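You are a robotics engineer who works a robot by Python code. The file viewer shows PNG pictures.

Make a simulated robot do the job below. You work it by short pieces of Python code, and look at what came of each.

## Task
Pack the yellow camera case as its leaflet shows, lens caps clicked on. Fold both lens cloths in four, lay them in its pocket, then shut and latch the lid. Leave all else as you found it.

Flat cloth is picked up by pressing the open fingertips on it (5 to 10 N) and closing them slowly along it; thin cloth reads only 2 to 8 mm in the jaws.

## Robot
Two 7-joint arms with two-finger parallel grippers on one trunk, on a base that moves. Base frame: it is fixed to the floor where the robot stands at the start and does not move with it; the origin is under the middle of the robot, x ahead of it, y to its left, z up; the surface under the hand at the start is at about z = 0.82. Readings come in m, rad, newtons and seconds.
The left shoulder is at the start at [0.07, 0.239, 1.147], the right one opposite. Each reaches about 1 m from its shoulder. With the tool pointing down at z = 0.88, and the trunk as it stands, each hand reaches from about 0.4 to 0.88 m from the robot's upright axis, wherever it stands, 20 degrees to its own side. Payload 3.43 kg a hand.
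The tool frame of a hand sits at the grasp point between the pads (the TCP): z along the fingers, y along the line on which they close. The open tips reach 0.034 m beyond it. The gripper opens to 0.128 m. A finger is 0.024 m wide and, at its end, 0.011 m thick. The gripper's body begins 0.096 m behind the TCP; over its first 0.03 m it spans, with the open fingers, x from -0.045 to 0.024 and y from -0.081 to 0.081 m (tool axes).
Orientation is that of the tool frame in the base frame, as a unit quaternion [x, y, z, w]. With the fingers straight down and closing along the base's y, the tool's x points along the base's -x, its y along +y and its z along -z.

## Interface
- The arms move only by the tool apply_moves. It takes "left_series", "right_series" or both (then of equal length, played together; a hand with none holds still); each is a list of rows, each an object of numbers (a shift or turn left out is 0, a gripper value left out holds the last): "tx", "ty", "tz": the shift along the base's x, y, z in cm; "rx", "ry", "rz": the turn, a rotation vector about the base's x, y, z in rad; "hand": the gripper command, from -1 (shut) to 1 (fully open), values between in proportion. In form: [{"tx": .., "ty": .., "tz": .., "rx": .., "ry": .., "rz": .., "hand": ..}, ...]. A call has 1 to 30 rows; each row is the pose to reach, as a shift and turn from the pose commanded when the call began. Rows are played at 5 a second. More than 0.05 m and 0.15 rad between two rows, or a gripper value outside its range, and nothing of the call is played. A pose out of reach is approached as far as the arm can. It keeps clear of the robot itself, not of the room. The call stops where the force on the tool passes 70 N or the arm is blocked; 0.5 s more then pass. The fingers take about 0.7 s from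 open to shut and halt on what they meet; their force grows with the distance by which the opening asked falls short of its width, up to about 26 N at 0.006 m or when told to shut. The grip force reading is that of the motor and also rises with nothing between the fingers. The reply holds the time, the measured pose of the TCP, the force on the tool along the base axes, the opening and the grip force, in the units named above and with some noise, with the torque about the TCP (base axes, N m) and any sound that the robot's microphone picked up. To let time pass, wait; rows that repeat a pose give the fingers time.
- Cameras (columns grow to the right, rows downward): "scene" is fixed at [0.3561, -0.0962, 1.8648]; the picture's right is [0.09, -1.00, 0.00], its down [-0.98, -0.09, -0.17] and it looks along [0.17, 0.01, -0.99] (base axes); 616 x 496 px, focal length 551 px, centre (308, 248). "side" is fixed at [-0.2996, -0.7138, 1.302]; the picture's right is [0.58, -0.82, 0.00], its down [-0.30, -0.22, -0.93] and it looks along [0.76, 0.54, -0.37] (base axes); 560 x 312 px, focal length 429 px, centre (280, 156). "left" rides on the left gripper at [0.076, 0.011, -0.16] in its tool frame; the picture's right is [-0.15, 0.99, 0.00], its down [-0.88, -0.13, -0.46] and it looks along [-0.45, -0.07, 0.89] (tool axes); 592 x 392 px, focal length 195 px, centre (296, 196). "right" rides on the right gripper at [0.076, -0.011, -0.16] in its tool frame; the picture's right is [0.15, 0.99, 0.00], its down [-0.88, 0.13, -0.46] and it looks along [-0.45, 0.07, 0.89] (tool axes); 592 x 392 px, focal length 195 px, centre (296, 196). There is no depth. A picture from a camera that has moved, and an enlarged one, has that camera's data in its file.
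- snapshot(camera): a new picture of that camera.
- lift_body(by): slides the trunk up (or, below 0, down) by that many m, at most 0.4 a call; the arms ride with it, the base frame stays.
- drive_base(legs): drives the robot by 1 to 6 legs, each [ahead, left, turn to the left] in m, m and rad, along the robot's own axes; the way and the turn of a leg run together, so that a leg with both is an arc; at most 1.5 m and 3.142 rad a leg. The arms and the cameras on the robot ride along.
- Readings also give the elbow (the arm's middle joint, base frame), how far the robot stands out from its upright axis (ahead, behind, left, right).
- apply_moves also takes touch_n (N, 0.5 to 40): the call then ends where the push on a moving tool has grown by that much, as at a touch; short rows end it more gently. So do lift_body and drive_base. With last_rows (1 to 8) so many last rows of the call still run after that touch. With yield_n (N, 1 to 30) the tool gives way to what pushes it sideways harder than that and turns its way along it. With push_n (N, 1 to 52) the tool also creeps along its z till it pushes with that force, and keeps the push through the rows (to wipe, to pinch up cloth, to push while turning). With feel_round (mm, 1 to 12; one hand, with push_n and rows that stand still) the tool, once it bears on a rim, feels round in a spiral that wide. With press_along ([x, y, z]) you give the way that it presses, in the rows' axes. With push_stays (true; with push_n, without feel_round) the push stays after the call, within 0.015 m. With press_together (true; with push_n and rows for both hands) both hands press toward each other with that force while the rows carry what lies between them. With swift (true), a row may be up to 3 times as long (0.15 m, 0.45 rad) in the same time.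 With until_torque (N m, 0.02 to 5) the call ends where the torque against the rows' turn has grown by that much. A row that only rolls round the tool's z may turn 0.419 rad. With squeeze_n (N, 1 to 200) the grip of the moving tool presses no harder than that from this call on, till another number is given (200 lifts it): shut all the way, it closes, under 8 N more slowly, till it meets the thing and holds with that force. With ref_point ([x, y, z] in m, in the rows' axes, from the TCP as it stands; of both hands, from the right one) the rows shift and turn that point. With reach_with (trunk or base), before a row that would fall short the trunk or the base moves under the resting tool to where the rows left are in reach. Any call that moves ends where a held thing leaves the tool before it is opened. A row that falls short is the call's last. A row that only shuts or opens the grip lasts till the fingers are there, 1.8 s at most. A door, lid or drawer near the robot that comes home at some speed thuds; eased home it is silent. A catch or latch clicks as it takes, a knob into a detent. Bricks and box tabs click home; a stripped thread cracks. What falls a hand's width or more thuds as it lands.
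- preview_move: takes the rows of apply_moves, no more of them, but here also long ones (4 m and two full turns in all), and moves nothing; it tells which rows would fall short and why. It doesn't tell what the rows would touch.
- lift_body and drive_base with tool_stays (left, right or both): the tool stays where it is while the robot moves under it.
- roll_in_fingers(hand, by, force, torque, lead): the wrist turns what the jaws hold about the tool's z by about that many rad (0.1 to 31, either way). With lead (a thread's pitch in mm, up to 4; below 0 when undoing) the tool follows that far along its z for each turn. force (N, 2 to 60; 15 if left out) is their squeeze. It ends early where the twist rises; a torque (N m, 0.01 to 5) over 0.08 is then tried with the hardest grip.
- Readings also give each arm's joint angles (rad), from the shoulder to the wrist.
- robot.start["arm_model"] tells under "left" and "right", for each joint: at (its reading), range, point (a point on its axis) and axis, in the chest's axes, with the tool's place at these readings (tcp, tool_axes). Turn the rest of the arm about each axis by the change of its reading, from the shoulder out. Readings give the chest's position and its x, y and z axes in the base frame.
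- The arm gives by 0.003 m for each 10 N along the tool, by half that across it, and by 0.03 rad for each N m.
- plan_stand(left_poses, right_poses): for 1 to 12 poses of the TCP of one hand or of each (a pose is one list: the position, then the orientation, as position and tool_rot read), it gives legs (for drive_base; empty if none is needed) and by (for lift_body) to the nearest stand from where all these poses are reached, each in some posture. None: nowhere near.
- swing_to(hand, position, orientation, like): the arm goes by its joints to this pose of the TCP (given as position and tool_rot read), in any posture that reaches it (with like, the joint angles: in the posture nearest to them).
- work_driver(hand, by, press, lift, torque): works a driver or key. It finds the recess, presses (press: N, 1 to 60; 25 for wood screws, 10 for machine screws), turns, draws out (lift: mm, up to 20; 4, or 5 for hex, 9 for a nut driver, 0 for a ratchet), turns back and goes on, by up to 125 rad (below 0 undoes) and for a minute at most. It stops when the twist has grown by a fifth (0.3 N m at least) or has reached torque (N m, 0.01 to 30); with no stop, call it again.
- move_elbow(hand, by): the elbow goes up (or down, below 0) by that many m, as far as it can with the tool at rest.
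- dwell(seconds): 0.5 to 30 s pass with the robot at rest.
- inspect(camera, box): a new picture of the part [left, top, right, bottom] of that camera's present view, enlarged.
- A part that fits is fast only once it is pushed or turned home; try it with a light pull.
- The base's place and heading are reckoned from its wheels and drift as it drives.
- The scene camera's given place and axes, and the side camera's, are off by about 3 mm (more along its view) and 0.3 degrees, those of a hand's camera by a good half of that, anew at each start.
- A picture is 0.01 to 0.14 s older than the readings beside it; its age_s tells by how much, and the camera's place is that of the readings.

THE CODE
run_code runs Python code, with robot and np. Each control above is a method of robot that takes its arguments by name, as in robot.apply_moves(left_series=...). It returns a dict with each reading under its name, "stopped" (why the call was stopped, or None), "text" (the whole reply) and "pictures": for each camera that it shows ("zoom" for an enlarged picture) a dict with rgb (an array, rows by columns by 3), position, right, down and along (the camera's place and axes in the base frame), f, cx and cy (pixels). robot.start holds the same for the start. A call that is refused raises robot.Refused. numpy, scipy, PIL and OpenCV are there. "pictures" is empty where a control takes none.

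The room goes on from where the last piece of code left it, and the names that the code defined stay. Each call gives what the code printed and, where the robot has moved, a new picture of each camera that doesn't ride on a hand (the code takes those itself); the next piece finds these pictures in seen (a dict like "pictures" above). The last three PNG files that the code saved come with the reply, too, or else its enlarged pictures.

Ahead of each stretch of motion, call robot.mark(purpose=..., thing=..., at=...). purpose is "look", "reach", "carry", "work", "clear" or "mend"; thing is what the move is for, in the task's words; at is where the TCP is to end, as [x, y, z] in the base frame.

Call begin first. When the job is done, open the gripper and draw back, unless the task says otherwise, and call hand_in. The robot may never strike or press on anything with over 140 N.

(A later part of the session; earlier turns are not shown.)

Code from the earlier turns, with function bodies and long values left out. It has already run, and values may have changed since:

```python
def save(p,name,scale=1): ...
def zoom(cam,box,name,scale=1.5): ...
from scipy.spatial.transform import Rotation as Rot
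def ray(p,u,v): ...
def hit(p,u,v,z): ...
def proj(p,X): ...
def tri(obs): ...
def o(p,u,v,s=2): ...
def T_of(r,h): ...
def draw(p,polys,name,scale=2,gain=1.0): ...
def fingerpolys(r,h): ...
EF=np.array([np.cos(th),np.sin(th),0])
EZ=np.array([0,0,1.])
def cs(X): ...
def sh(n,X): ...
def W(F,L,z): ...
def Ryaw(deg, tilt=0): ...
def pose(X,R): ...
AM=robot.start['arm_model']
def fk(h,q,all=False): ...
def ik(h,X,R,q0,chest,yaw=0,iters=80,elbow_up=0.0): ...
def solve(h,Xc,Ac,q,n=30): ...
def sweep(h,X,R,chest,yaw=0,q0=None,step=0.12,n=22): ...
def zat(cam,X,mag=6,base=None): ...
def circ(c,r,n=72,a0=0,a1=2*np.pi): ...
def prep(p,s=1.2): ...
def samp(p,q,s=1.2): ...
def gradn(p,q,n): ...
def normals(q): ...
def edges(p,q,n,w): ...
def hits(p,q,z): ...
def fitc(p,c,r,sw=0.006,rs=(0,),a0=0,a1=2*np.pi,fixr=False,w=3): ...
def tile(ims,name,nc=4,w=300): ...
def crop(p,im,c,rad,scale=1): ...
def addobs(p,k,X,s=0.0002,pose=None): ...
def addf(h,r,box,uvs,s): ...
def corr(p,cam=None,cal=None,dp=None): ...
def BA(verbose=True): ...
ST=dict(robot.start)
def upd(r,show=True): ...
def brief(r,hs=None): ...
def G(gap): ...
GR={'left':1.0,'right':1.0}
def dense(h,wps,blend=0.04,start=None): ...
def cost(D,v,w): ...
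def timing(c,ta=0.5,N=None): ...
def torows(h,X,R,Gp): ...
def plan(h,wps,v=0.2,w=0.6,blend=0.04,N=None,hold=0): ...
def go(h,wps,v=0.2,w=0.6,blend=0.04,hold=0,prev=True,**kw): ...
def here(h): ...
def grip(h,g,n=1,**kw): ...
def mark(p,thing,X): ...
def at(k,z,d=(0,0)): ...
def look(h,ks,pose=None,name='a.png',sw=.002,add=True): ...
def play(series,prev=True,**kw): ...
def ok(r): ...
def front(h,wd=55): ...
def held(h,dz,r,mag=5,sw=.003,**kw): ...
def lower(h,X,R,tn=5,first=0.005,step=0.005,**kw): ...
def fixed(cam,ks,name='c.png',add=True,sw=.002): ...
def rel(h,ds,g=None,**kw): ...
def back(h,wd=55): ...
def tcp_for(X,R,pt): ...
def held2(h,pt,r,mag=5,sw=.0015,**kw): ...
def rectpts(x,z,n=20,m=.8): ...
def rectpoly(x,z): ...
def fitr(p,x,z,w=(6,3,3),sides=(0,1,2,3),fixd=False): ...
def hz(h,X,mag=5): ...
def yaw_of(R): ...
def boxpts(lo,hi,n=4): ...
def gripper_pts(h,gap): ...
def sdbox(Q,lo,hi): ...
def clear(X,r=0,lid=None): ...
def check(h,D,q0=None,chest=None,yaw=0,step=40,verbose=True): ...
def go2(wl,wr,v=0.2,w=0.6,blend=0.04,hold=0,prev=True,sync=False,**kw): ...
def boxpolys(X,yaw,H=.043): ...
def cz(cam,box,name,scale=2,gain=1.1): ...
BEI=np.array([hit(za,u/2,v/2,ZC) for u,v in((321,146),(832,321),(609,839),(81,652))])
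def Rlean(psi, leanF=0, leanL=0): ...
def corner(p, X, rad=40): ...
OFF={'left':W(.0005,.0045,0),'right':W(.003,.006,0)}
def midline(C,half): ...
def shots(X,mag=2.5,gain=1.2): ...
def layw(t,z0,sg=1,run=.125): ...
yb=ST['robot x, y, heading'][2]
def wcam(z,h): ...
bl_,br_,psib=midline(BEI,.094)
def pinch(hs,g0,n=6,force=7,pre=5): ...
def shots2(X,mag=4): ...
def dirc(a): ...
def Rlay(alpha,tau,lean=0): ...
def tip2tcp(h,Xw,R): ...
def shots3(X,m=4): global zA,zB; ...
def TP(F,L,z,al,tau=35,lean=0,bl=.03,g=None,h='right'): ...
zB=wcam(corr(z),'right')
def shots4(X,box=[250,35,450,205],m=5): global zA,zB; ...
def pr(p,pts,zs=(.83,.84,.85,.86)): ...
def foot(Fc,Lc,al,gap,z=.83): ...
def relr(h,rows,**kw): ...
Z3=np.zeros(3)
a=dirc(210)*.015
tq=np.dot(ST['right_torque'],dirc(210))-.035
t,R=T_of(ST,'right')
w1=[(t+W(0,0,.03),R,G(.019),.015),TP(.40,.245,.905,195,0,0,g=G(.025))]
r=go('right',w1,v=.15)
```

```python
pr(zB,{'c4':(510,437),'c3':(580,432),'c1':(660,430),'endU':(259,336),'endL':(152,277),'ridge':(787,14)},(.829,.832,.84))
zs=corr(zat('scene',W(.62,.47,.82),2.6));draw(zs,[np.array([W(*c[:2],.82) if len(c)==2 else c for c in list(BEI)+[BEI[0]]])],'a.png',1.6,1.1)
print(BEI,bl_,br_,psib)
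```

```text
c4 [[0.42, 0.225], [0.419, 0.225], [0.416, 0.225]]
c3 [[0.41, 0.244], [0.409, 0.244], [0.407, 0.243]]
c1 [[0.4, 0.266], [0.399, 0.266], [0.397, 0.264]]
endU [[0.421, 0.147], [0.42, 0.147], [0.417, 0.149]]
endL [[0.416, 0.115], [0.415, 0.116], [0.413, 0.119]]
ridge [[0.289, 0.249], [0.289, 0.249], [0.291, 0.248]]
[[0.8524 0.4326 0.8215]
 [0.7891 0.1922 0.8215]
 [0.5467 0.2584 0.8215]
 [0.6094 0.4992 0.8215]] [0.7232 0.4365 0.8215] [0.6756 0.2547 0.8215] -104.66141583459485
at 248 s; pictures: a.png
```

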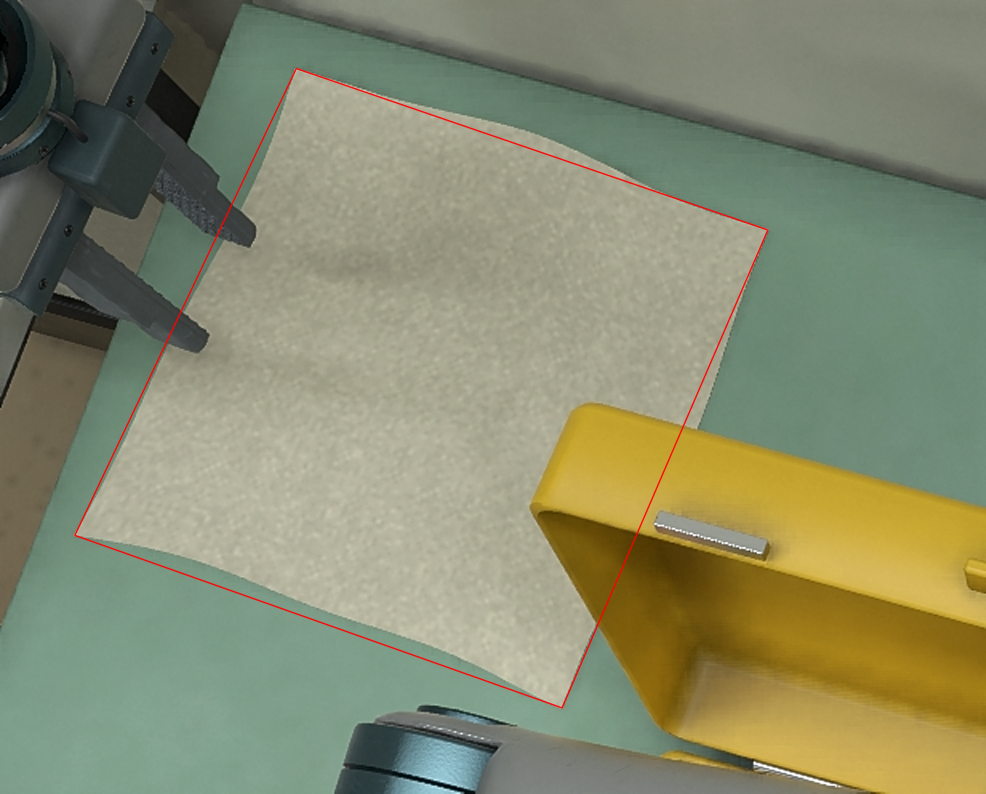

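```python
chest=np.array(ST['chest position'])
def scan(h,X,R,q0=None):
    out=sweep(h,X,R,chest,yb,q0 if q0 is not None else ST[h+'_joint angles'],step=.15,n=14)
    out.sort(key=lambda a:cs(a[3][3])[1])
    for mg,j,q,pp in out[::2]:
        s=np.linspace(0,1,14)[:,None];Fa=pp[3]*(1-s)+pp[5]*s
        print('mg %.2f j%d'%(mg,j+1),np.round(q,2),'el',np.round(cs(pp[3]),2),'lid %.3f'%clear(Fa,np.linspace(.07,.05,14))['lid'].min())
Xr=br_+OFF['right'];Xr[2]=.857
q_=check('right',dense('right',[(W(.42,.37,.98),Ryaw(-50)),(Xr+[0,0,.12],Ryaw(psib))]),yaw=yb)
scan('right',Xr,Ryaw(psib),q_)
x,A,pts,axs=fk('right',np.array(ST['right_joint angles']),True);print(np.round(np.linalg.norm(np.diff(pts,axis=0),axis=1),3),AM['right']['range'])
```

```text
right {'hand-lid': (0.032, 1.6), 'hand-case': (0.041, 0.0)} q end [ 1.27  0.29 -1.66  1.28 -1.79  1.32 -0.44] elbow [0.45 0.03 1.3 ] margin [1.6  0.69 0.46 0.45 0.79 0.68 1.2 ]
mg 0.59 j2 [ 1.07  0.19 -1.6   1.   -1.93  1.21 -0.58] el [0.41 0.15 1.22] lid -0.011
mg 0.59 j2 [ 1.11  0.19 -1.7   1.   -1.85  1.16 -0.57] el [0.41 0.15 1.24] lid -0.007
mg 0.58 j2 [ 0.98  0.18 -1.39  1.   -2.1   1.31 -0.63] el [0.39 0.15 1.19] lid -0.021
mg 0.57 j2 [ 0.93  0.17 -1.29  1.   -2.18  1.36 -0.67] el [0.38 0.16 1.18] lid -0.026
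mg 0.56 j2 [ 0.89  0.16 -1.19  1.   -2.26  1.4  -0.7 ] el [0.37 0.16 1.17] lid -0.031
mg 0.52 j5 [ 0.85  0.14 -1.09  1.   -2.34  1.45 -0.74] el [0.36 0.17 1.16] lid -0.035
mg 0.43 j5 [ 0.81  0.12 -0.99  1.   -2.43  1.49 -0.78] el [0.36 0.18 1.15] lid -0.037
mg 0.35 j5 [ 0.78  0.09 -0.89  1.   -2.51  1.52 -0.82] el [0.35 0.19 1.14] lid -0.037
mg 0.26 j5 [ 0.74  0.06 -0.79  1.   -2.6   1.55 -0.87] el [0.34 0.2  1.13] lid -0.034
mg 0.17 j5 [ 0.71  0.03 -0.69  1.   -2.69  1.58 -0.92] el [0.33 0.21 1.12] lid -0.030
mg 0.08 j5 [ 0.69 -0.01 -0.6   1.   -2.78  1.6  -0.97] el [0.32 0.22 1.11] lid -0.025
mg -0.01 j5 [ 0.66 -0.05 -0.5   1.   -2.87  1.62 -1.02] el [0.32 0.23 1.11] lid -0.019
mg -0.10 j5 [ 0.64 -0.09 -0.41  1.   -2.96  1.63 -1.08] el [0.31 0.25 1.11] lid -0.013
mg -0.22 j3 [ 1.48 -0.11 -2.78  1.   -0.7   0.59 -0.79] el [0.45 0.26 1.36] lid 0.033
[0.076 0.129 0.302 0.113 0.229 0.055] [[-1.15192, 2.96706], [-0.40143, 2.56563], [-2.56563, 2.56563], [0.03491, 2.51327], [-2.86234, 2.86234], [-2.00713, 2.00713], [-3.00197, 3.00197]]
at 248 s; pictures: none, as the robot has not moved
```

```python
def scan(h,X,R,q0=None,zmin=1.27):
    out=sweep(h,X,R,chest,yb,q0 if q0 is not None else ST[h+'_joint angles'],step=.15,n=16)
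    out=[o_ for o_ in out if o_[0]>-.02 and o_[3][3][2]>zmin];out.sort(key=lambda a:a[2][2])
    for mg,j,q,pp in out[::2]:
        s=np.linspace(0,1,14)[:,None];Fa=pp[3]*(1-s)+pp[5]*s
        print('  mg %.2f j%d'%(mg,j+1),np.round(q,2),'el',np.round(cs(pp[3]),2),'lid %.3f'%clear(Fa,np.linspace(.07,.05,14))['lid'].min())
for dL,ln in((0,0),(.012,0),(.012,5),(.012,8)):
    R=Rlean(psib,0,ln);X=tip2tcp('right',br_+W(0,dL,0),R);print(dL,ln);scan('right',X,R,q_)
```

```text
0 0
  mg 0.01 j3 [ 1.43 -0.02 -2.56  1.   -1.02  0.69 -0.64] el [0.45 0.23 1.34] lid 0.027
  mg 0.18 j3 [ 1.38  0.05 -2.39  1.   -1.23  0.78 -0.58] el [0.45 0.2  1.32] lid 0.020
  mg 0.36 j3 [ 1.31  0.1  -2.2   1.   -1.42  0.88 -0.55] el [0.44 0.18 1.3 ] lid 0.013
  mg 0.55 j2 [ 1.24  0.15 -2.01  1.   -1.6   0.99 -0.54] el [0.43 0.17 1.28] lid 0.006
0.012 0
  mg 0.01 j3 [ 1.42 -0.04 -2.56  0.97 -1.01  0.7  -0.64] el [0.45 0.24 1.34] lid 0.034
  mg 0.18 j3 [ 1.37  0.02 -2.39  0.97 -1.22  0.79 -0.58] el [0.45 0.21 1.32] lid 0.028
  mg 0.36 j3 [ 1.31  0.08 -2.2   0.97 -1.41  0.89 -0.55] el [0.44 0.19 1.3 ] lid 0.020
  mg 0.52 j2 [ 1.24  0.12 -2.01  0.97 -1.6   1.   -0.54] el [0.43 0.18 1.27] lid 0.011
0.012 5
  mg 0.05 j3 [ 1.39 -0.07 -2.51  0.92 -1.13  0.82 -0.57] el [0.44 0.25 1.33] lid 0.047
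  mg 0.24 j3 [ 1.34 -0.01 -2.33  0.92 -1.33  0.91 -0.53] el [0.44 0.23 1.31] lid 0.039
  mg 0.43 j3 [ 1.28  0.04 -2.14  0.92 -1.52  1.01 -0.51] el [0.44 0.21 1.29] lid 0.028
0.012 8
  mg 0.03 j3 [ 1.38 -0.1  -2.53  0.88 -1.12  0.86 -0.56] el [0.44 0.26 1.32] lid 0.056
  mg 0.21 j3 [ 1.33 -0.05 -2.35  0.88 -1.33  0.95 -0.52] el [0.44 0.24 1.31] lid 0.046
  mg 0.41 j2 [ 1.27  0.   -2.16  0.88 -1.52  1.05 -0.5 ] el [0.43 0.23 1.29] lid 0.036
at 248 s; pictures: none, as the robot has not moved
```

```python
u_=(bl_-br_)/np.linalg.norm(bl_-br_)
Xr=br_+u_*.006+OFF['right'];Xr[2]=.97;Rb=Ryaw(psib)
w1=[(W(.41,.33,.975)+OFF['right'],Ryaw(-45),G(.035),.05),(W(.47,.385,.98)+OFF['right'],Ryaw(-90),G(.044),.05),(Xr,Rb,G(.044))]
q_=check('right',dense('right',w1),yaw=yb)
mark('reach','beige lens cloth',[Xr[0],Xr[1],.857])
r=go('right',w1,v=.2,w=.7);ok(r)
Xp=Xr.copy();Xp[2]=.857
q_=check('right',dense('right',[(Xp,Rb)]),yaw=yb)
zA=corr(zat('side',W(.56,.33,1.05),3));draw(zA,[],'c.png',2,1.2)
```

```text
right {'hand-lid': (0.049, 2.6), 'hand-case': (0.041, 0.0)} q end [ 1.26  0.27 -1.65  1.25 -1.81  1.33 -0.44] elbow [0.45 0.04 1.3 ] margin [1.6  0.67 0.46 0.45 0.79 0.64 1.2 ]
t=252.1 stop=None | r [0.681  0.2664 0.97  ] F[ 0.2  1.4 -0.2] gap 0.0449 g 0 q[ 1.27  0.27 -1.66  1.27 -1.8   1.33 -0.43] el[0.45 0.04 1.3 ]
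   > right joints allow a turn about the tool's z of: [3.491, -2.443]
   > stops so far: 1
right {'hand-lid': (0.052, 1.0), 'arm-lid': (-0.002, 1.0)} q end [ 1.11  0.18 -1.7   0.99 -1.86  1.16 -0.56] elbow [0.44 0.08 1.23] margin [1.71 0.58 0.87 0.96 1.   0.68 2.44]
at 252 s; pictures: scene, side, c.png
```

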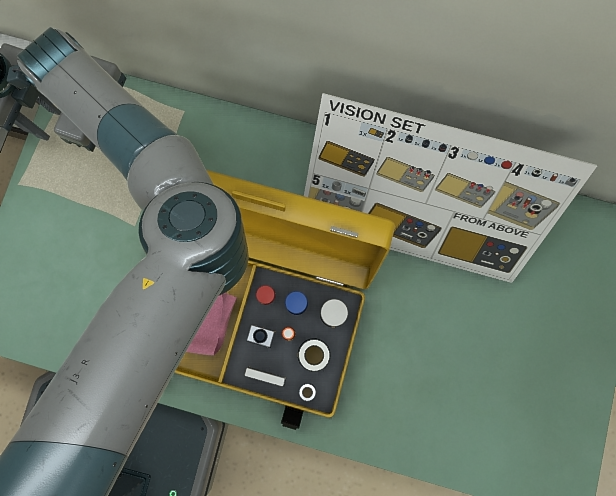

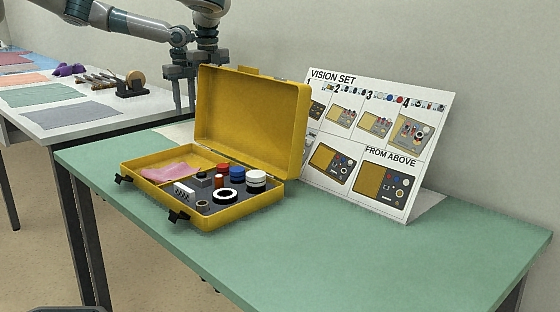

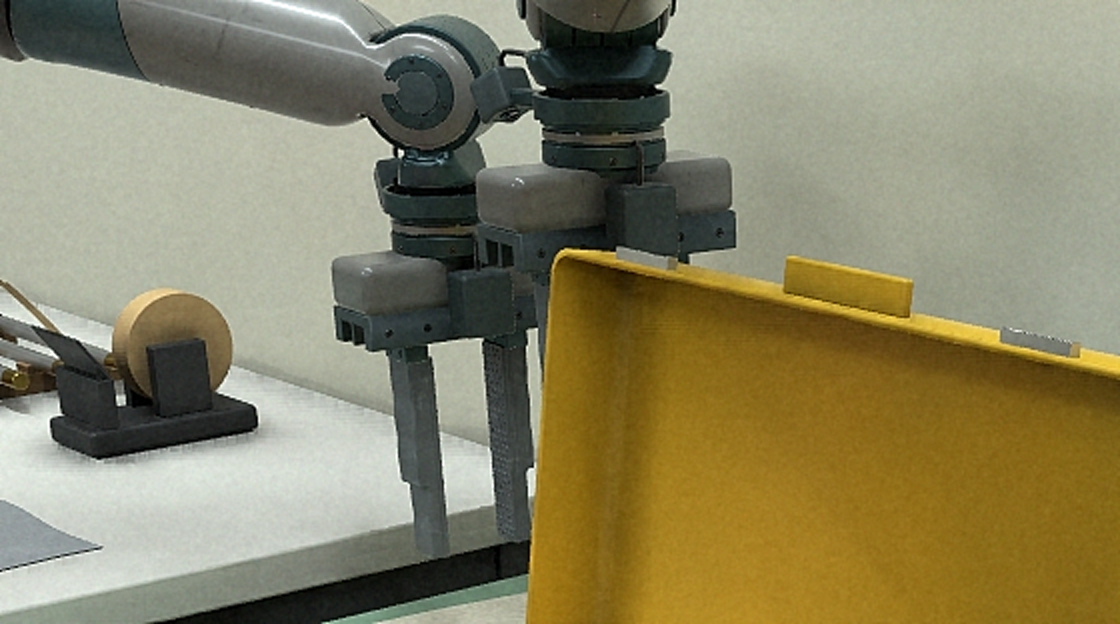

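```python
out=sweep('right',Xr,Rb,chest,yb,ST['right_joint angles'],step=.15,n=14);out=[o_ for o_ in out if o_[0]>0 and o_[2][2]<-1.8];out.sort(key=lambda a:a[2][2])
for mg,j,q,pp in out[::2]:
    print('hover elbow z %.3f'%pp[3][2],np.round(q,2),end=' -> ');check('right',dense('right',[(Xp,Rb)]),q0=q,yaw=yb)
print(ST['right_elbow'])
```

```text
hover elbow z 1.439 [ 1.66  0.05 -2.49  1.25 -1.07  0.76 -0.53] -> right {'hand-lid': (0.052, 1.0), 'arm-lid': (0.033, 1.0)} q end [ 1.41 -0.   -2.51  0.99 -1.09  0.72 -0.62] elbow [0.48 0.14 1.34] margin [1.31 0.4  0.06 0.96 1.78 1.24 2.38]
hover elbow z 1.415 [ 1.59  0.12 -2.33  1.25 -1.25  0.87 -0.46] -> right {'hand-lid': (0.052, 1.0), 'arm-lid': (0.027, 1.0)} q end [ 1.37  0.05 -2.34  0.99 -1.27  0.81 -0.57] elbow [0.48 0.12 1.32] margin [1.38 0.45 0.22 0.96 1.59 1.13 2.44]
hover elbow z 1.385 [ 1.51  0.18 -2.15  1.25 -1.43  1.   -0.43] -> right {'hand-lid': (0.052, 1.0), 'arm-lid': (0.021, 1.0)} q end [ 1.3   0.1  -2.17  0.99 -1.45  0.91 -0.54] elbow [0.47 0.1  1.3 ] margin [1.46 0.5  0.4  0.96 1.41 1.01 2.46]
hover elbow z 1.351 [ 1.42  0.23 -1.96  1.25 -1.58  1.13 -0.42] -> right {'hand-lid': (0.052, 1.0), 'arm-lid': (0.013, 1.0)} q end [ 1.23  0.14 -1.98  0.99 -1.62  1.01 -0.53] elbow [0.46 0.09 1.27] margin [1.55 0.54 0.58 0.96 1.24 0.88 2.47]
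[0.447, 0.035, 1.298]
at 252 s; pictures: none, as the robot has not moved
```

```python
r=upd(robot.move_elbow(hand='right',by=.12));ok(r)
q_=check('right',dense('right',[(Xp,Rb)]),yaw=yb)
def armclear(h='right'):
    Rz=Rot.from_euler('z',yb).as_matrix();x,A,pp,ax=fk(h,np.array(ST[h+'_joint angles']),True);pp=pp@Rz.T+np.array(ST['chest position'])
    s=np.linspace(0,1,14)[:,None];return clear(pp[3]*(1-s)+pp[5]*s,np.linspace(.07,.05,14))['lid'].min()
if q_[2]<-2.2:
    Xl=bl_+OFF['left'];Xl[2]=.872;Xq=Xp.copy();Xq[2]=.874
    r=go2([(Xl,Rb,G(.044))],[(Xq,Rb,G(.044))],v=.1,sync=True);ok(r);print('arm-lid',armclear())
zA=corr(zat('side',W(.54,.3,1.1),4));draw(zA,[],'c.png',2,1.2)
for h,nm in(('left','a.png'),('right','b.png')):
    b=robot.snapshot(camera=h)['pictures'][h];b['cam']=h;b=wcam(corr(b),h);draw(b,[np.vstack([BEI,BEI[:1]]),np.array([(BEI[0]+BEI[3])/2,(BEI[1]+BEI[2])/2])],nm,1.8,1.1)
```

```text
t=254.0 stop=None | r [0.6814 0.2662 0.9702] F[0.2 0.6 0. ] gap 0.0449 g 0 q[ 1.61  0.12 -2.35  1.27 -1.24  0.86 -0.45] el[0.48 0.09 1.42]
   > stops so far: 1
right {'hand-lid': (0.052, 1.0), 'arm-lid': (0.028, 1.0)} q end [ 1.37  0.05 -2.36  0.99 -1.26  0.8  -0.57] elbow [0.48 0.12 1.32] margin [1.37 0.45 0.2  0.96 1.61 1.14 2.43]
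t=256.1 stop=None | r [0.6815 0.2659 0.8743] F[-0.6  0.7  0.8] gap 0.0449 g 0 q[ 1.36  0.12 -2.19  1.07 -1.45  0.9  -0.49] el[0.47 0.09 1.32]
   > left joints allow a turn about the tool's z of: [2.094, -4.538]
   > right joints allow a turn about the tool's z of: [3.491, -2.443]
   > stops so far: 1
arm-lid 0.03431877772239825
at 256 s; pictures: scene, side, c.png, a.png, b.png
```

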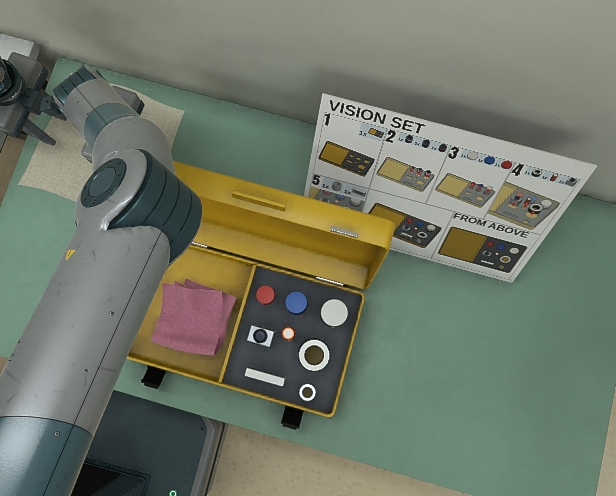

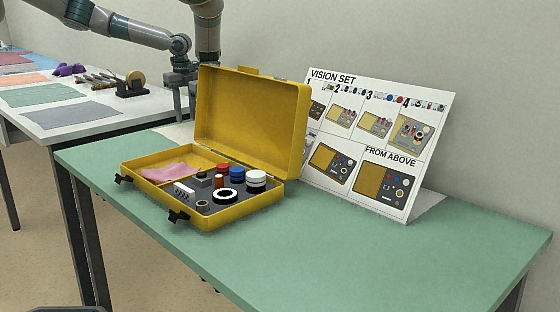

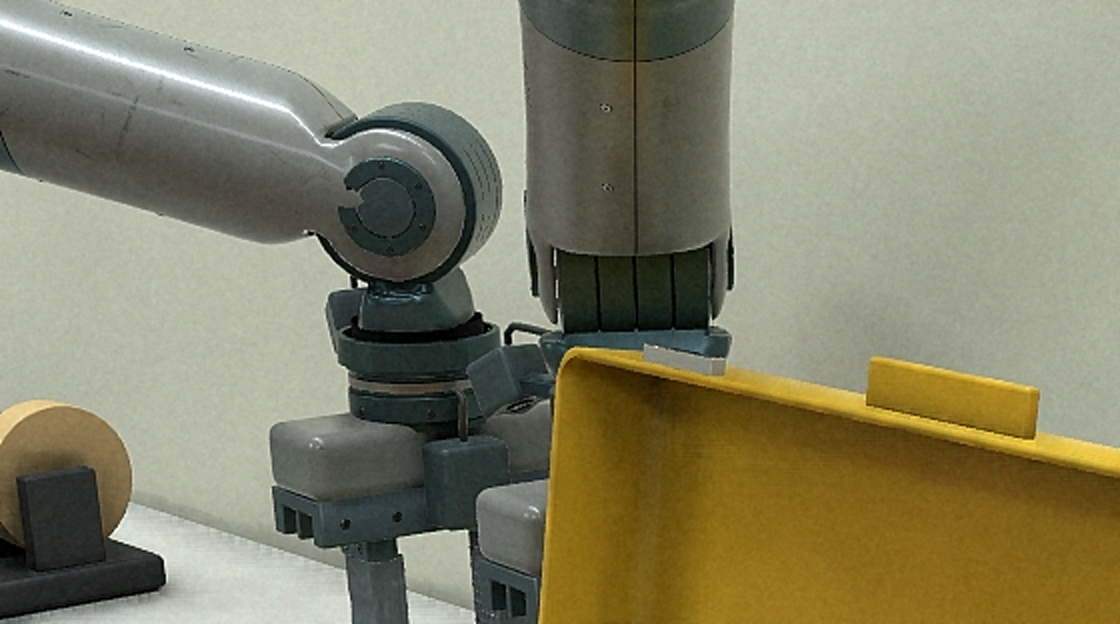

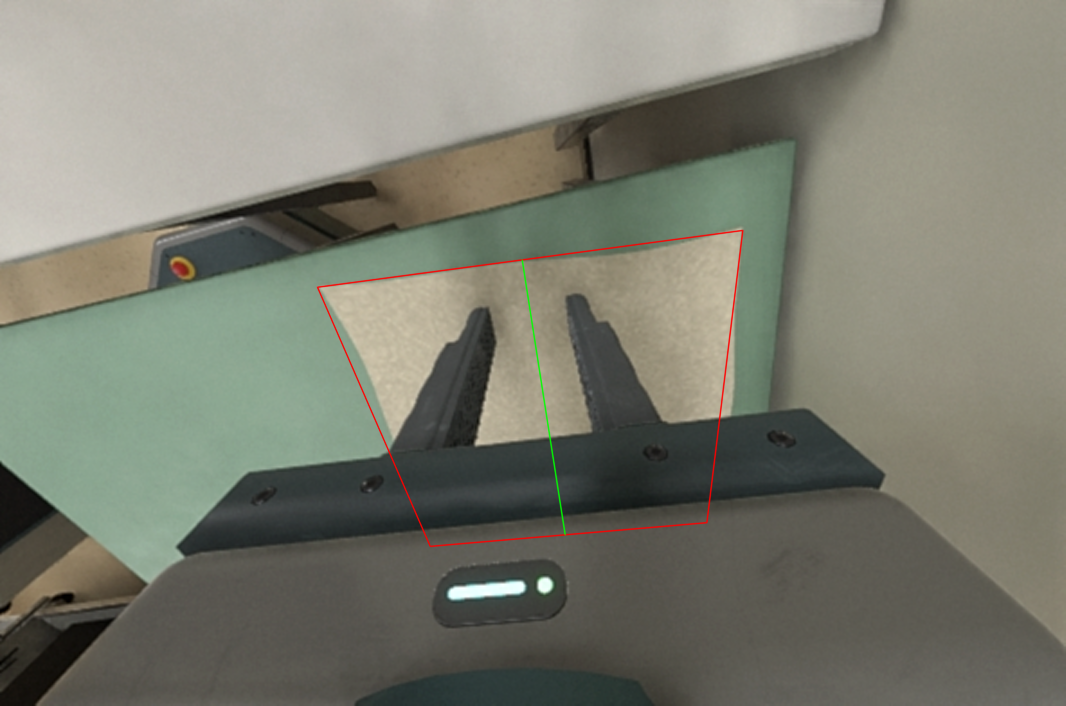

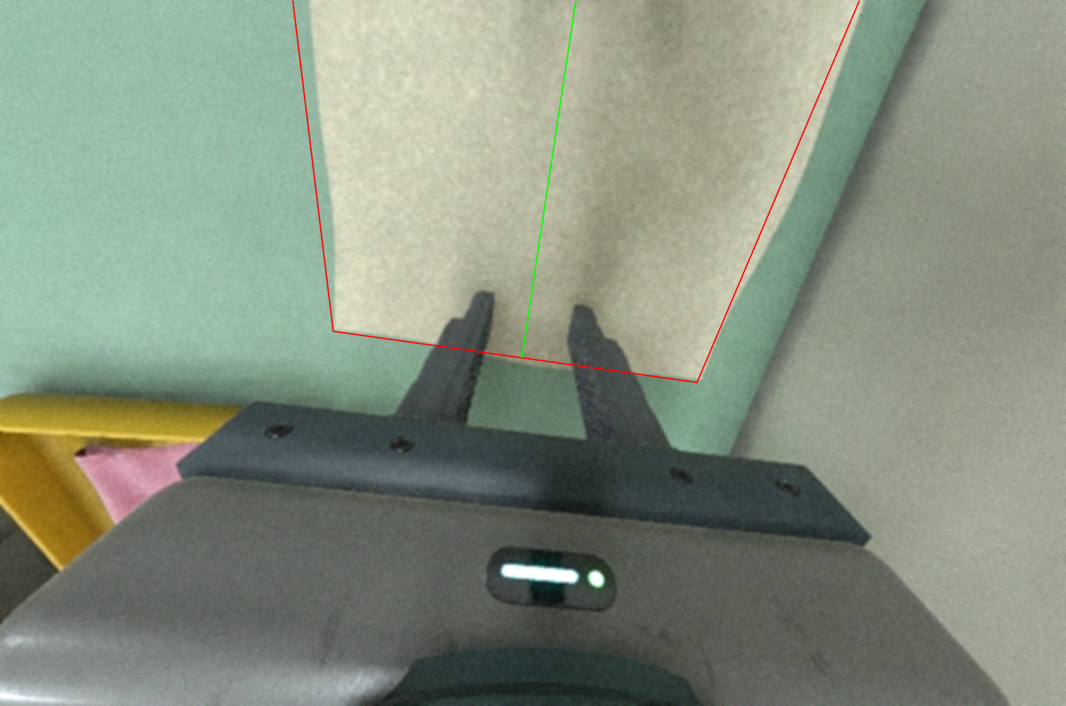

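```python
Xl=bl_+OFF['left']+W(.001,0,0);Xl[2]=.860;Xq=Xp+W(.002,0,0);Xq[2]=.861
r=go2([(Xl,Rb,G(.044))],[(Xq,Rb,G(.044))],v=.06,sync=True)
mark('work','beige lens cloth',Xq)
r=pinch(['left','right'],.044);ok(r);print('arm-lid',armclear())
for h,nm in(('left','a.png'),('right','b.png')):
    z=robot.inspect(camera=h,box=[176,60,416,230])['pictures']['zoom'];draw(z,[],nm,1.5,1.0)
```

```text
t=257.1 stop=None | r [0.683  0.2657 0.8604] F[-0.1  0.8  0.3] gap 0.0449 g 0 q[ 1.33  0.11 -2.19  1.02 -1.44  0.9  -0.51] el[0.47 0.1  1.31]
   > left joints allow a turn about the tool's z of: [2.094, -4.538]
   > right joints allow a turn about the tool's z of: [3.665, -2.443]
   > stops so far: 1
t=265.3 stop=None | r [0.6829 0.2661 0.8565] F[0.3 0.8 7.6] gap 0.0021 g 25 q[ 1.32  0.1  -2.18  1.   -1.44  0.9  -0.52] el[0.47 0.1  1.3 ]
   > left_mean force: [0.31, 0.45, 6.48]
   > right_mean force: [-0.08, 0.74, 6.66]
   > left joints allow a turn about the tool's z of: [2.094, -4.538]
   > right joints allow a turn about the tool's z of: [3.665, -2.443]
   > stops so far: 1
arm-lid 0.022014619445207287
at 265 s; pictures: scene, side, a.png, b.png
```

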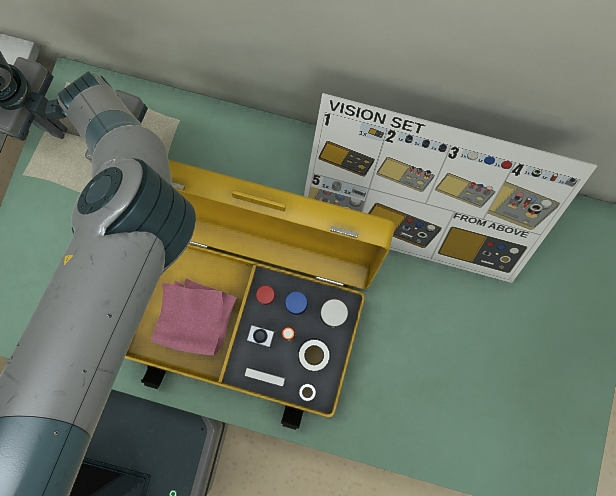

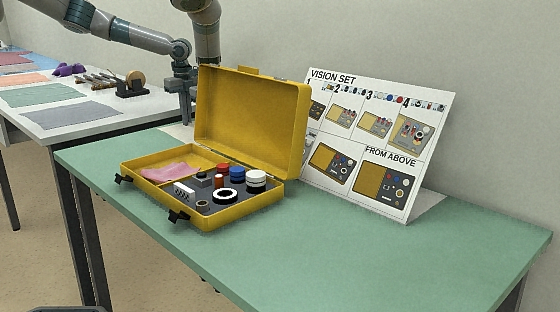

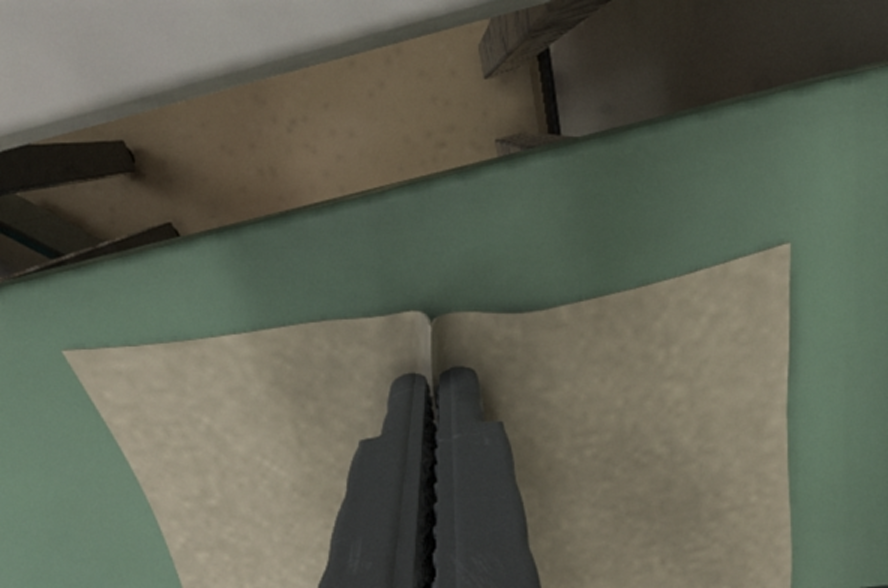

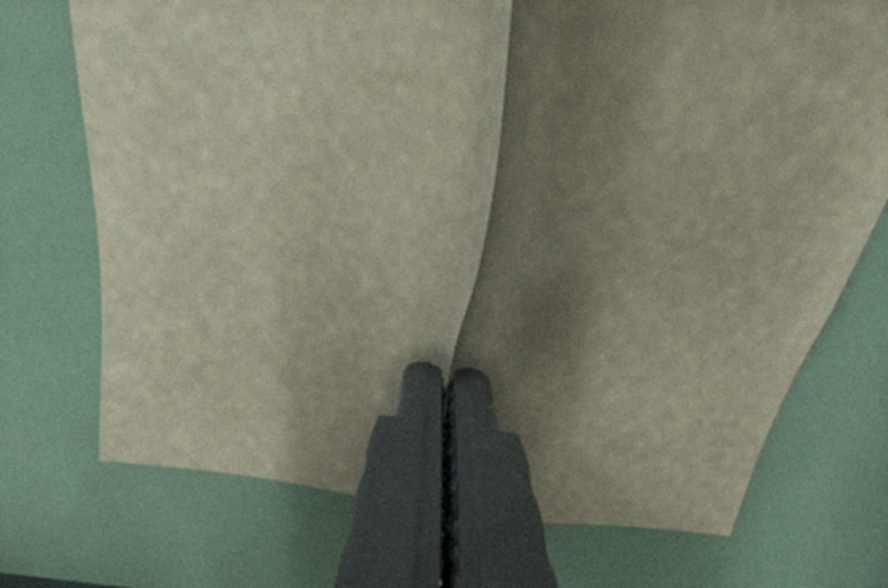

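```python
print(ST['left_finger_gap'],ST['left_finger_force'],ST['right_finger_gap'],ST['right_finger_force'])
z0l,z0r=here('left')[2],here('right')[2];tl,tr=here('left'),here('right');print(z0l,z0r)
def both(ds): return [(tl+d,None,None,b) for d,b in ds],[(tr+d,None,None,b) for d,b in ds]
ds=[(W(-.01,0,.11),.03),(W(-.10,.004,.14),.05),(W(-.262,.012,.135),0)]
wl,wr=both(ds)
check('right',dense('right',wr),yaw=yb);check('left',dense('left',wl),yaw=yb)
assert min(ST['left_finger_force'],ST['right_finger_force'])>15
mark('work','beige lens cloth',tr+W(-.125,.012,.006))
r=go2(wl,wr,v=.12,sync=True);ok(r);print(ST['left_finger_gap'],ST['left_finger_force'])
shots(W(.37,.48,.9),2)
```

```text
0.0023 6.4 0.0021 25.4
0.8545 0.8565
right {'hand-lid': (0.049, 1.6), 'arm-lid': (0.022, 0.0)} q end [ 1.63  0.19 -2.28  2.12 -1.93  0.95  0.57] elbow [0.48 0.06 1.43] margin [1.31 0.5  0.28 0.39 0.93 1.05 2.43]
left {} q end [ 0.98  0.65 -1.49  2.18  1.03 -1.61 -0.17] elbow [0.47 0.84 1.23] margin [1.85 0.65 1.08 0.33 1.69 0.4  2.08]
Traceback (most recent call last):
  File "code102", line 7, in <module>
    assert min(ST['left_finger_force'],ST['right_finger_force'])>15
           ^^^^^^^^^^^^^^^^^^^^^^^^^^^^^^^^^^^^^^^^^^^^^^^^^^^^^^^^
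AssertionError
at 265 s; pictures: none, as the robot has not moved
```

```python
r=upd(robot.apply_moves(left_series=[dict(tz=.3,hand=-1.)]*2,right_series=[dict(tz=.3,hand=-1.)]*2));print(ST['left_finger_gap'],ST['left_finger_force'],ST['right_finger_gap'],ST['right_finger_force'])
if min(ST['left_finger_force'],ST['right_finger_force'])>15:
    mark('work','beige lens cloth',tr+W(-.125,.012,.006))
    r=go2(wl,wr,v=.12,sync=True);ok(r);print(ST['left_finger_gap'],ST['left_finger_force'])
shots(W(.37,.48,.9),2)
```

```text
t=266.2 stop=None | r [0.6827 0.2661 0.8574] F[0.3 1.1 0.4] gap 0.0021 g 26 q[ 1.32  0.1  -2.18  1.01 -1.45  0.9  -0.51] el[0.47 0.1  1.3 ]
   > left joints allow a turn about the tool's z of: [2.094, -4.538]
   > right joints allow a turn about the tool's z of: [3.665, -2.443]
   > stops so far: 1
0.0023 6.9 0.0021 26.1
at 266 s; pictures: scene, side, c.png, a.png, b.png
```

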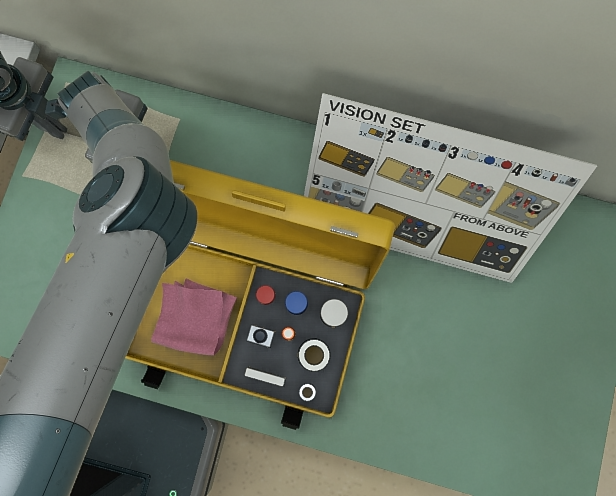

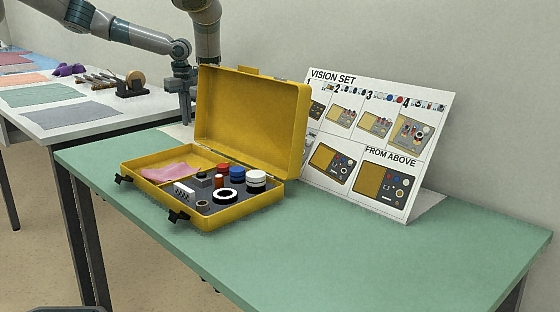

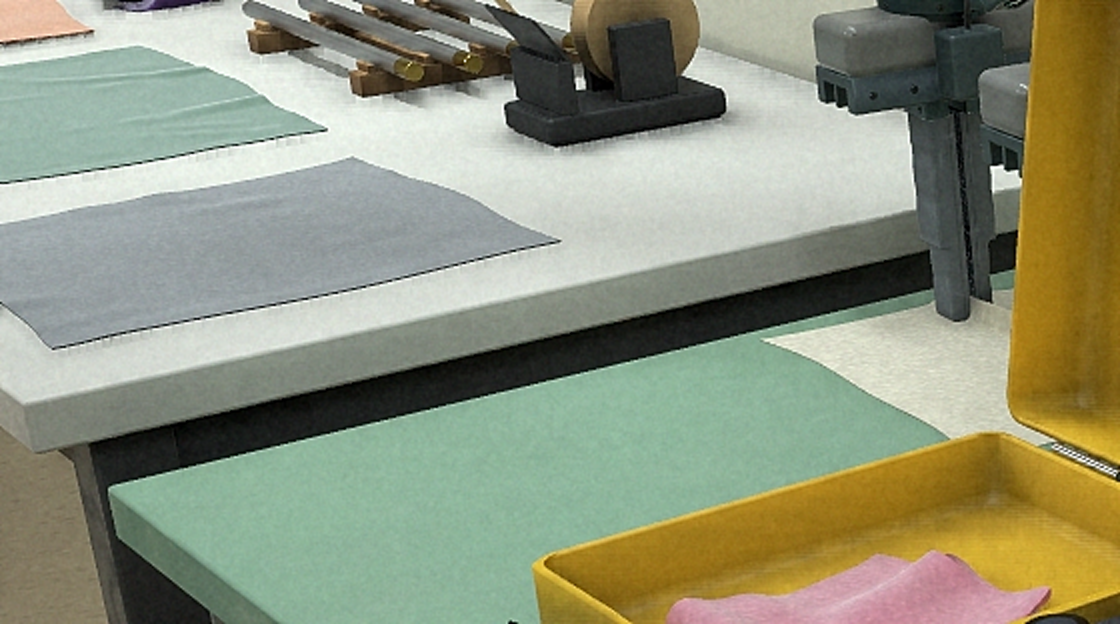

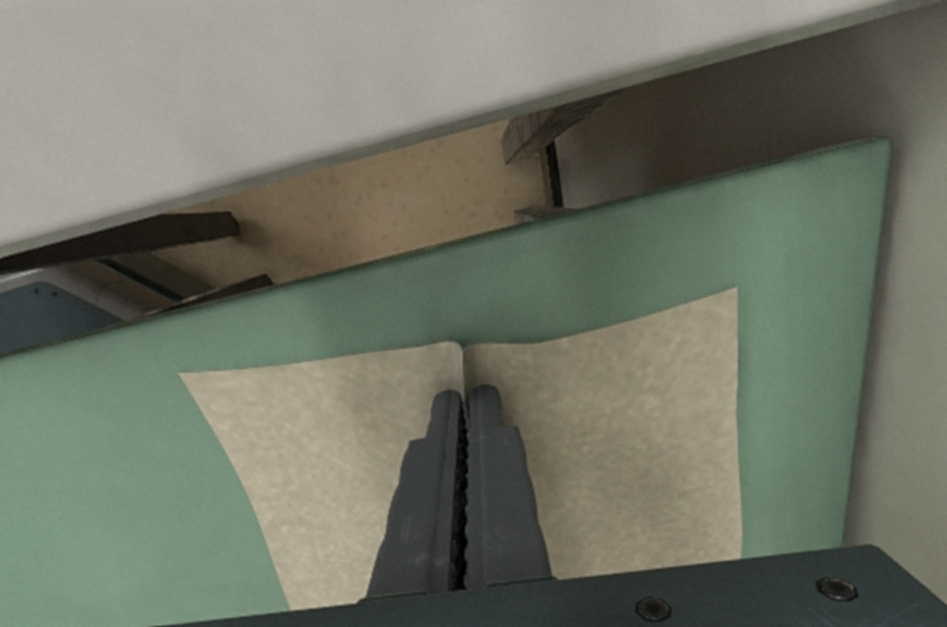

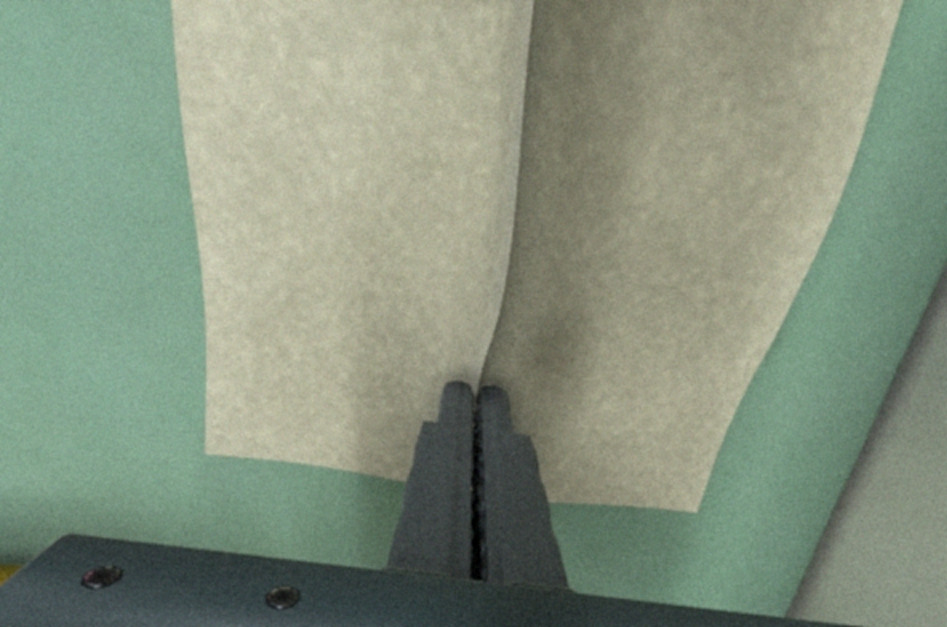

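```python
mark('work','beige lens cloth',tr+W(-.125,.012,.006))
r=go2(wl,wr,v=.12,sync=True);ok(r);print(ST['left_finger_gap'],ST['left_finger_force'])
shots(W(.37,.48,.9),2)
```

```text
t=270.6 stop=None | r [0.4275 0.3252 0.9912] F[0.4 1.2 0.3] gap 0.0021 g 26 q[ 1.57  0.23 -2.21  2.13 -1.95  1.04  0.55] el[0.47 0.04 1.41]
   > left joints allow a turn about the tool's z of: [3.316, -3.491]
   > right joints allow a turn about the tool's z of: [2.967, -3.665]
   > stops so far: 1
0.0023 7.1
at 271 s; pictures: scene, side, c.png, a.png, b.png
```

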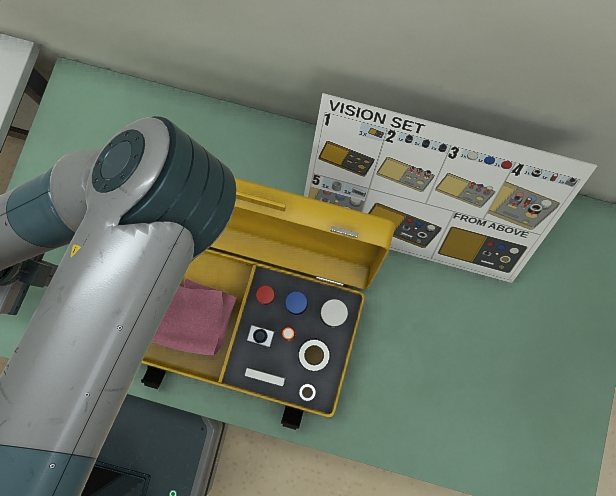

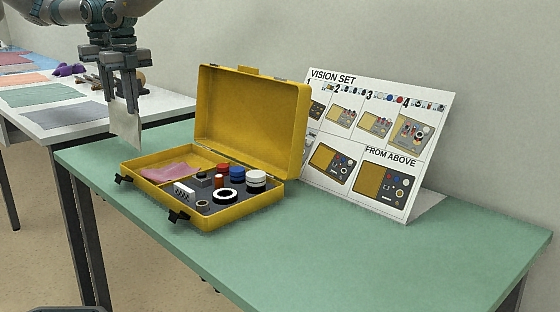

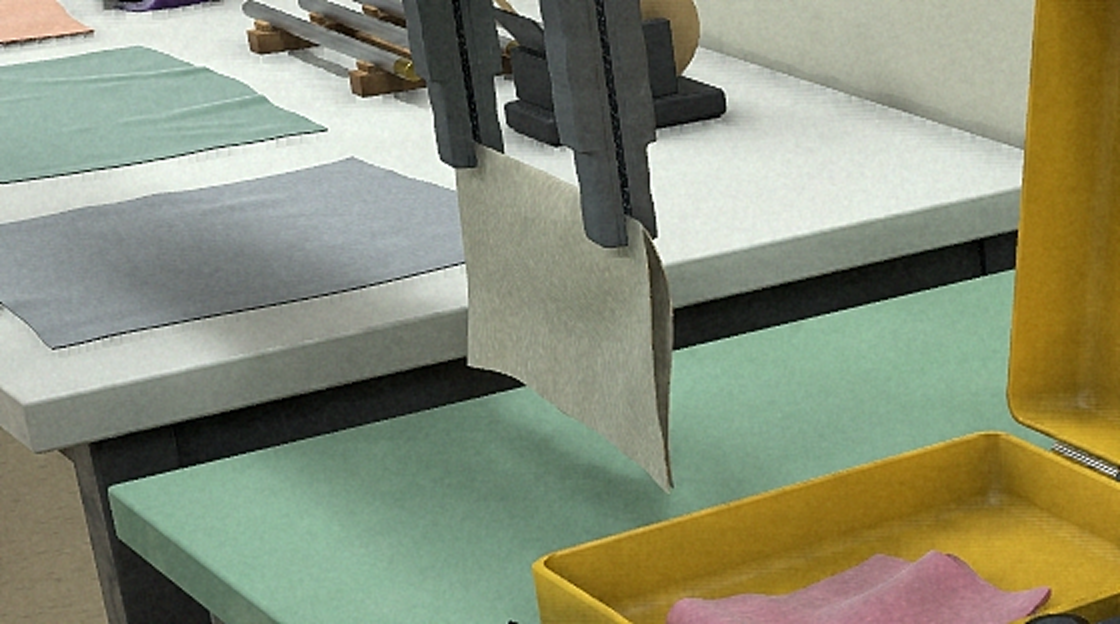

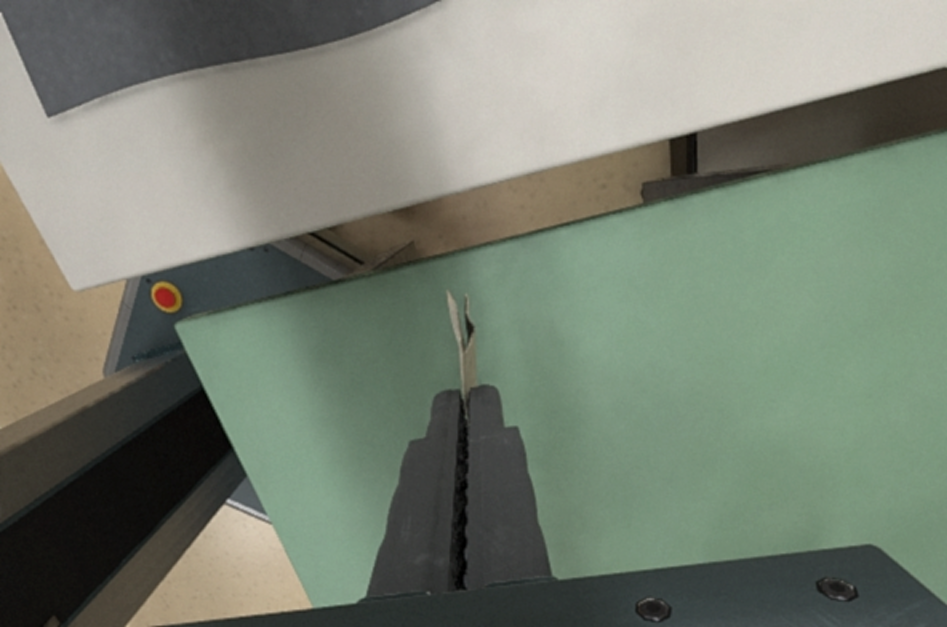

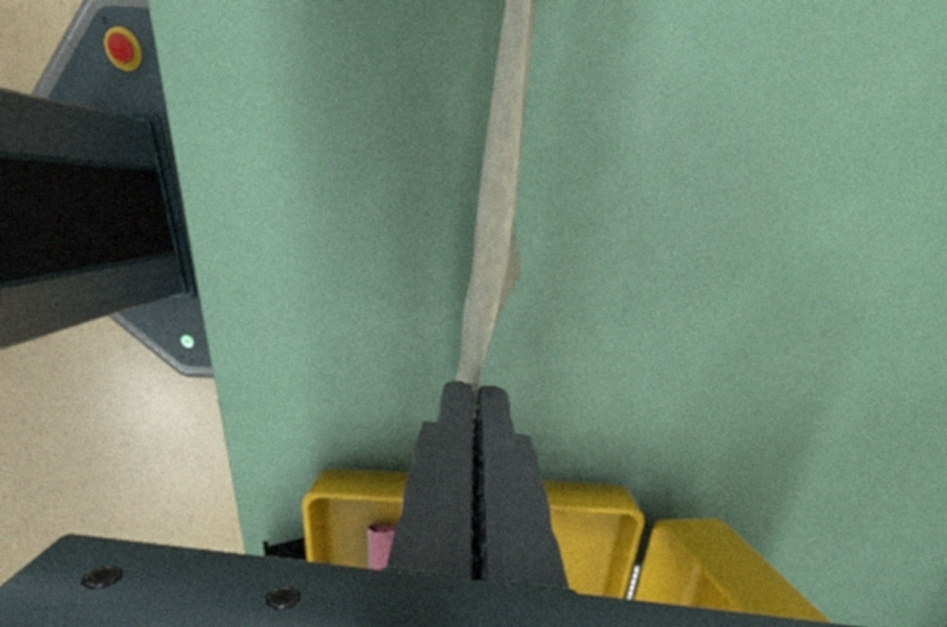

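```python
tl2,tr2=here('left'),here('right');ef=np.cross(u_,EZ);ef=ef*np.sign(ef@EF);print(cs(ef))
def lay2(t,z0): return [(t+ef*.012+W(0,0,-.02),None,None,.008),(t+ef*.035+W(0,0,-.043),None,None,.015),(np.r_[(t+ef*.142)[:2],z0+.006],)]
wl,wr=lay2(tl2,z0l),lay2(tr2,z0r)
check('right',dense('right',wr),yaw=yb)
mark('work','beige lens cloth',wr[-1][0])
r=go2(wl,wr,v=.08,sync=True);ok(r);print(armclear())
shots(W(.44,.48,.84),2)
```

```text
[ 0.9974 -0.0726  0.    ]
right {'hand-lid': (0.045, 3.0), 'arm-lid': (0.026, 3.0)} q end [ 1.38  0.19 -2.27  1.5  -1.76  0.84 -0.02] elbow [0.46 0.06 1.33] margin [1.4  0.59 0.3  0.39 0.91 0.97 2.47]
t=274.3 stop=None | r [0.5646 0.2892 0.8624] F[0.3 0.5 0.6] gap 0.0021 g 27 q[ 1.35  0.22 -2.19  1.52 -1.81  0.9  -0.01] el[0.46 0.05 1.32]
   > left joints allow a turn about the tool's z of: [2.618, -4.538]
   > right joints allow a turn about the tool's z of: [3.142, -2.967]
   > stops so far: 1
0.02311855284797902
at 274 s; pictures: scene, side, c.png, a.png, b.png
```

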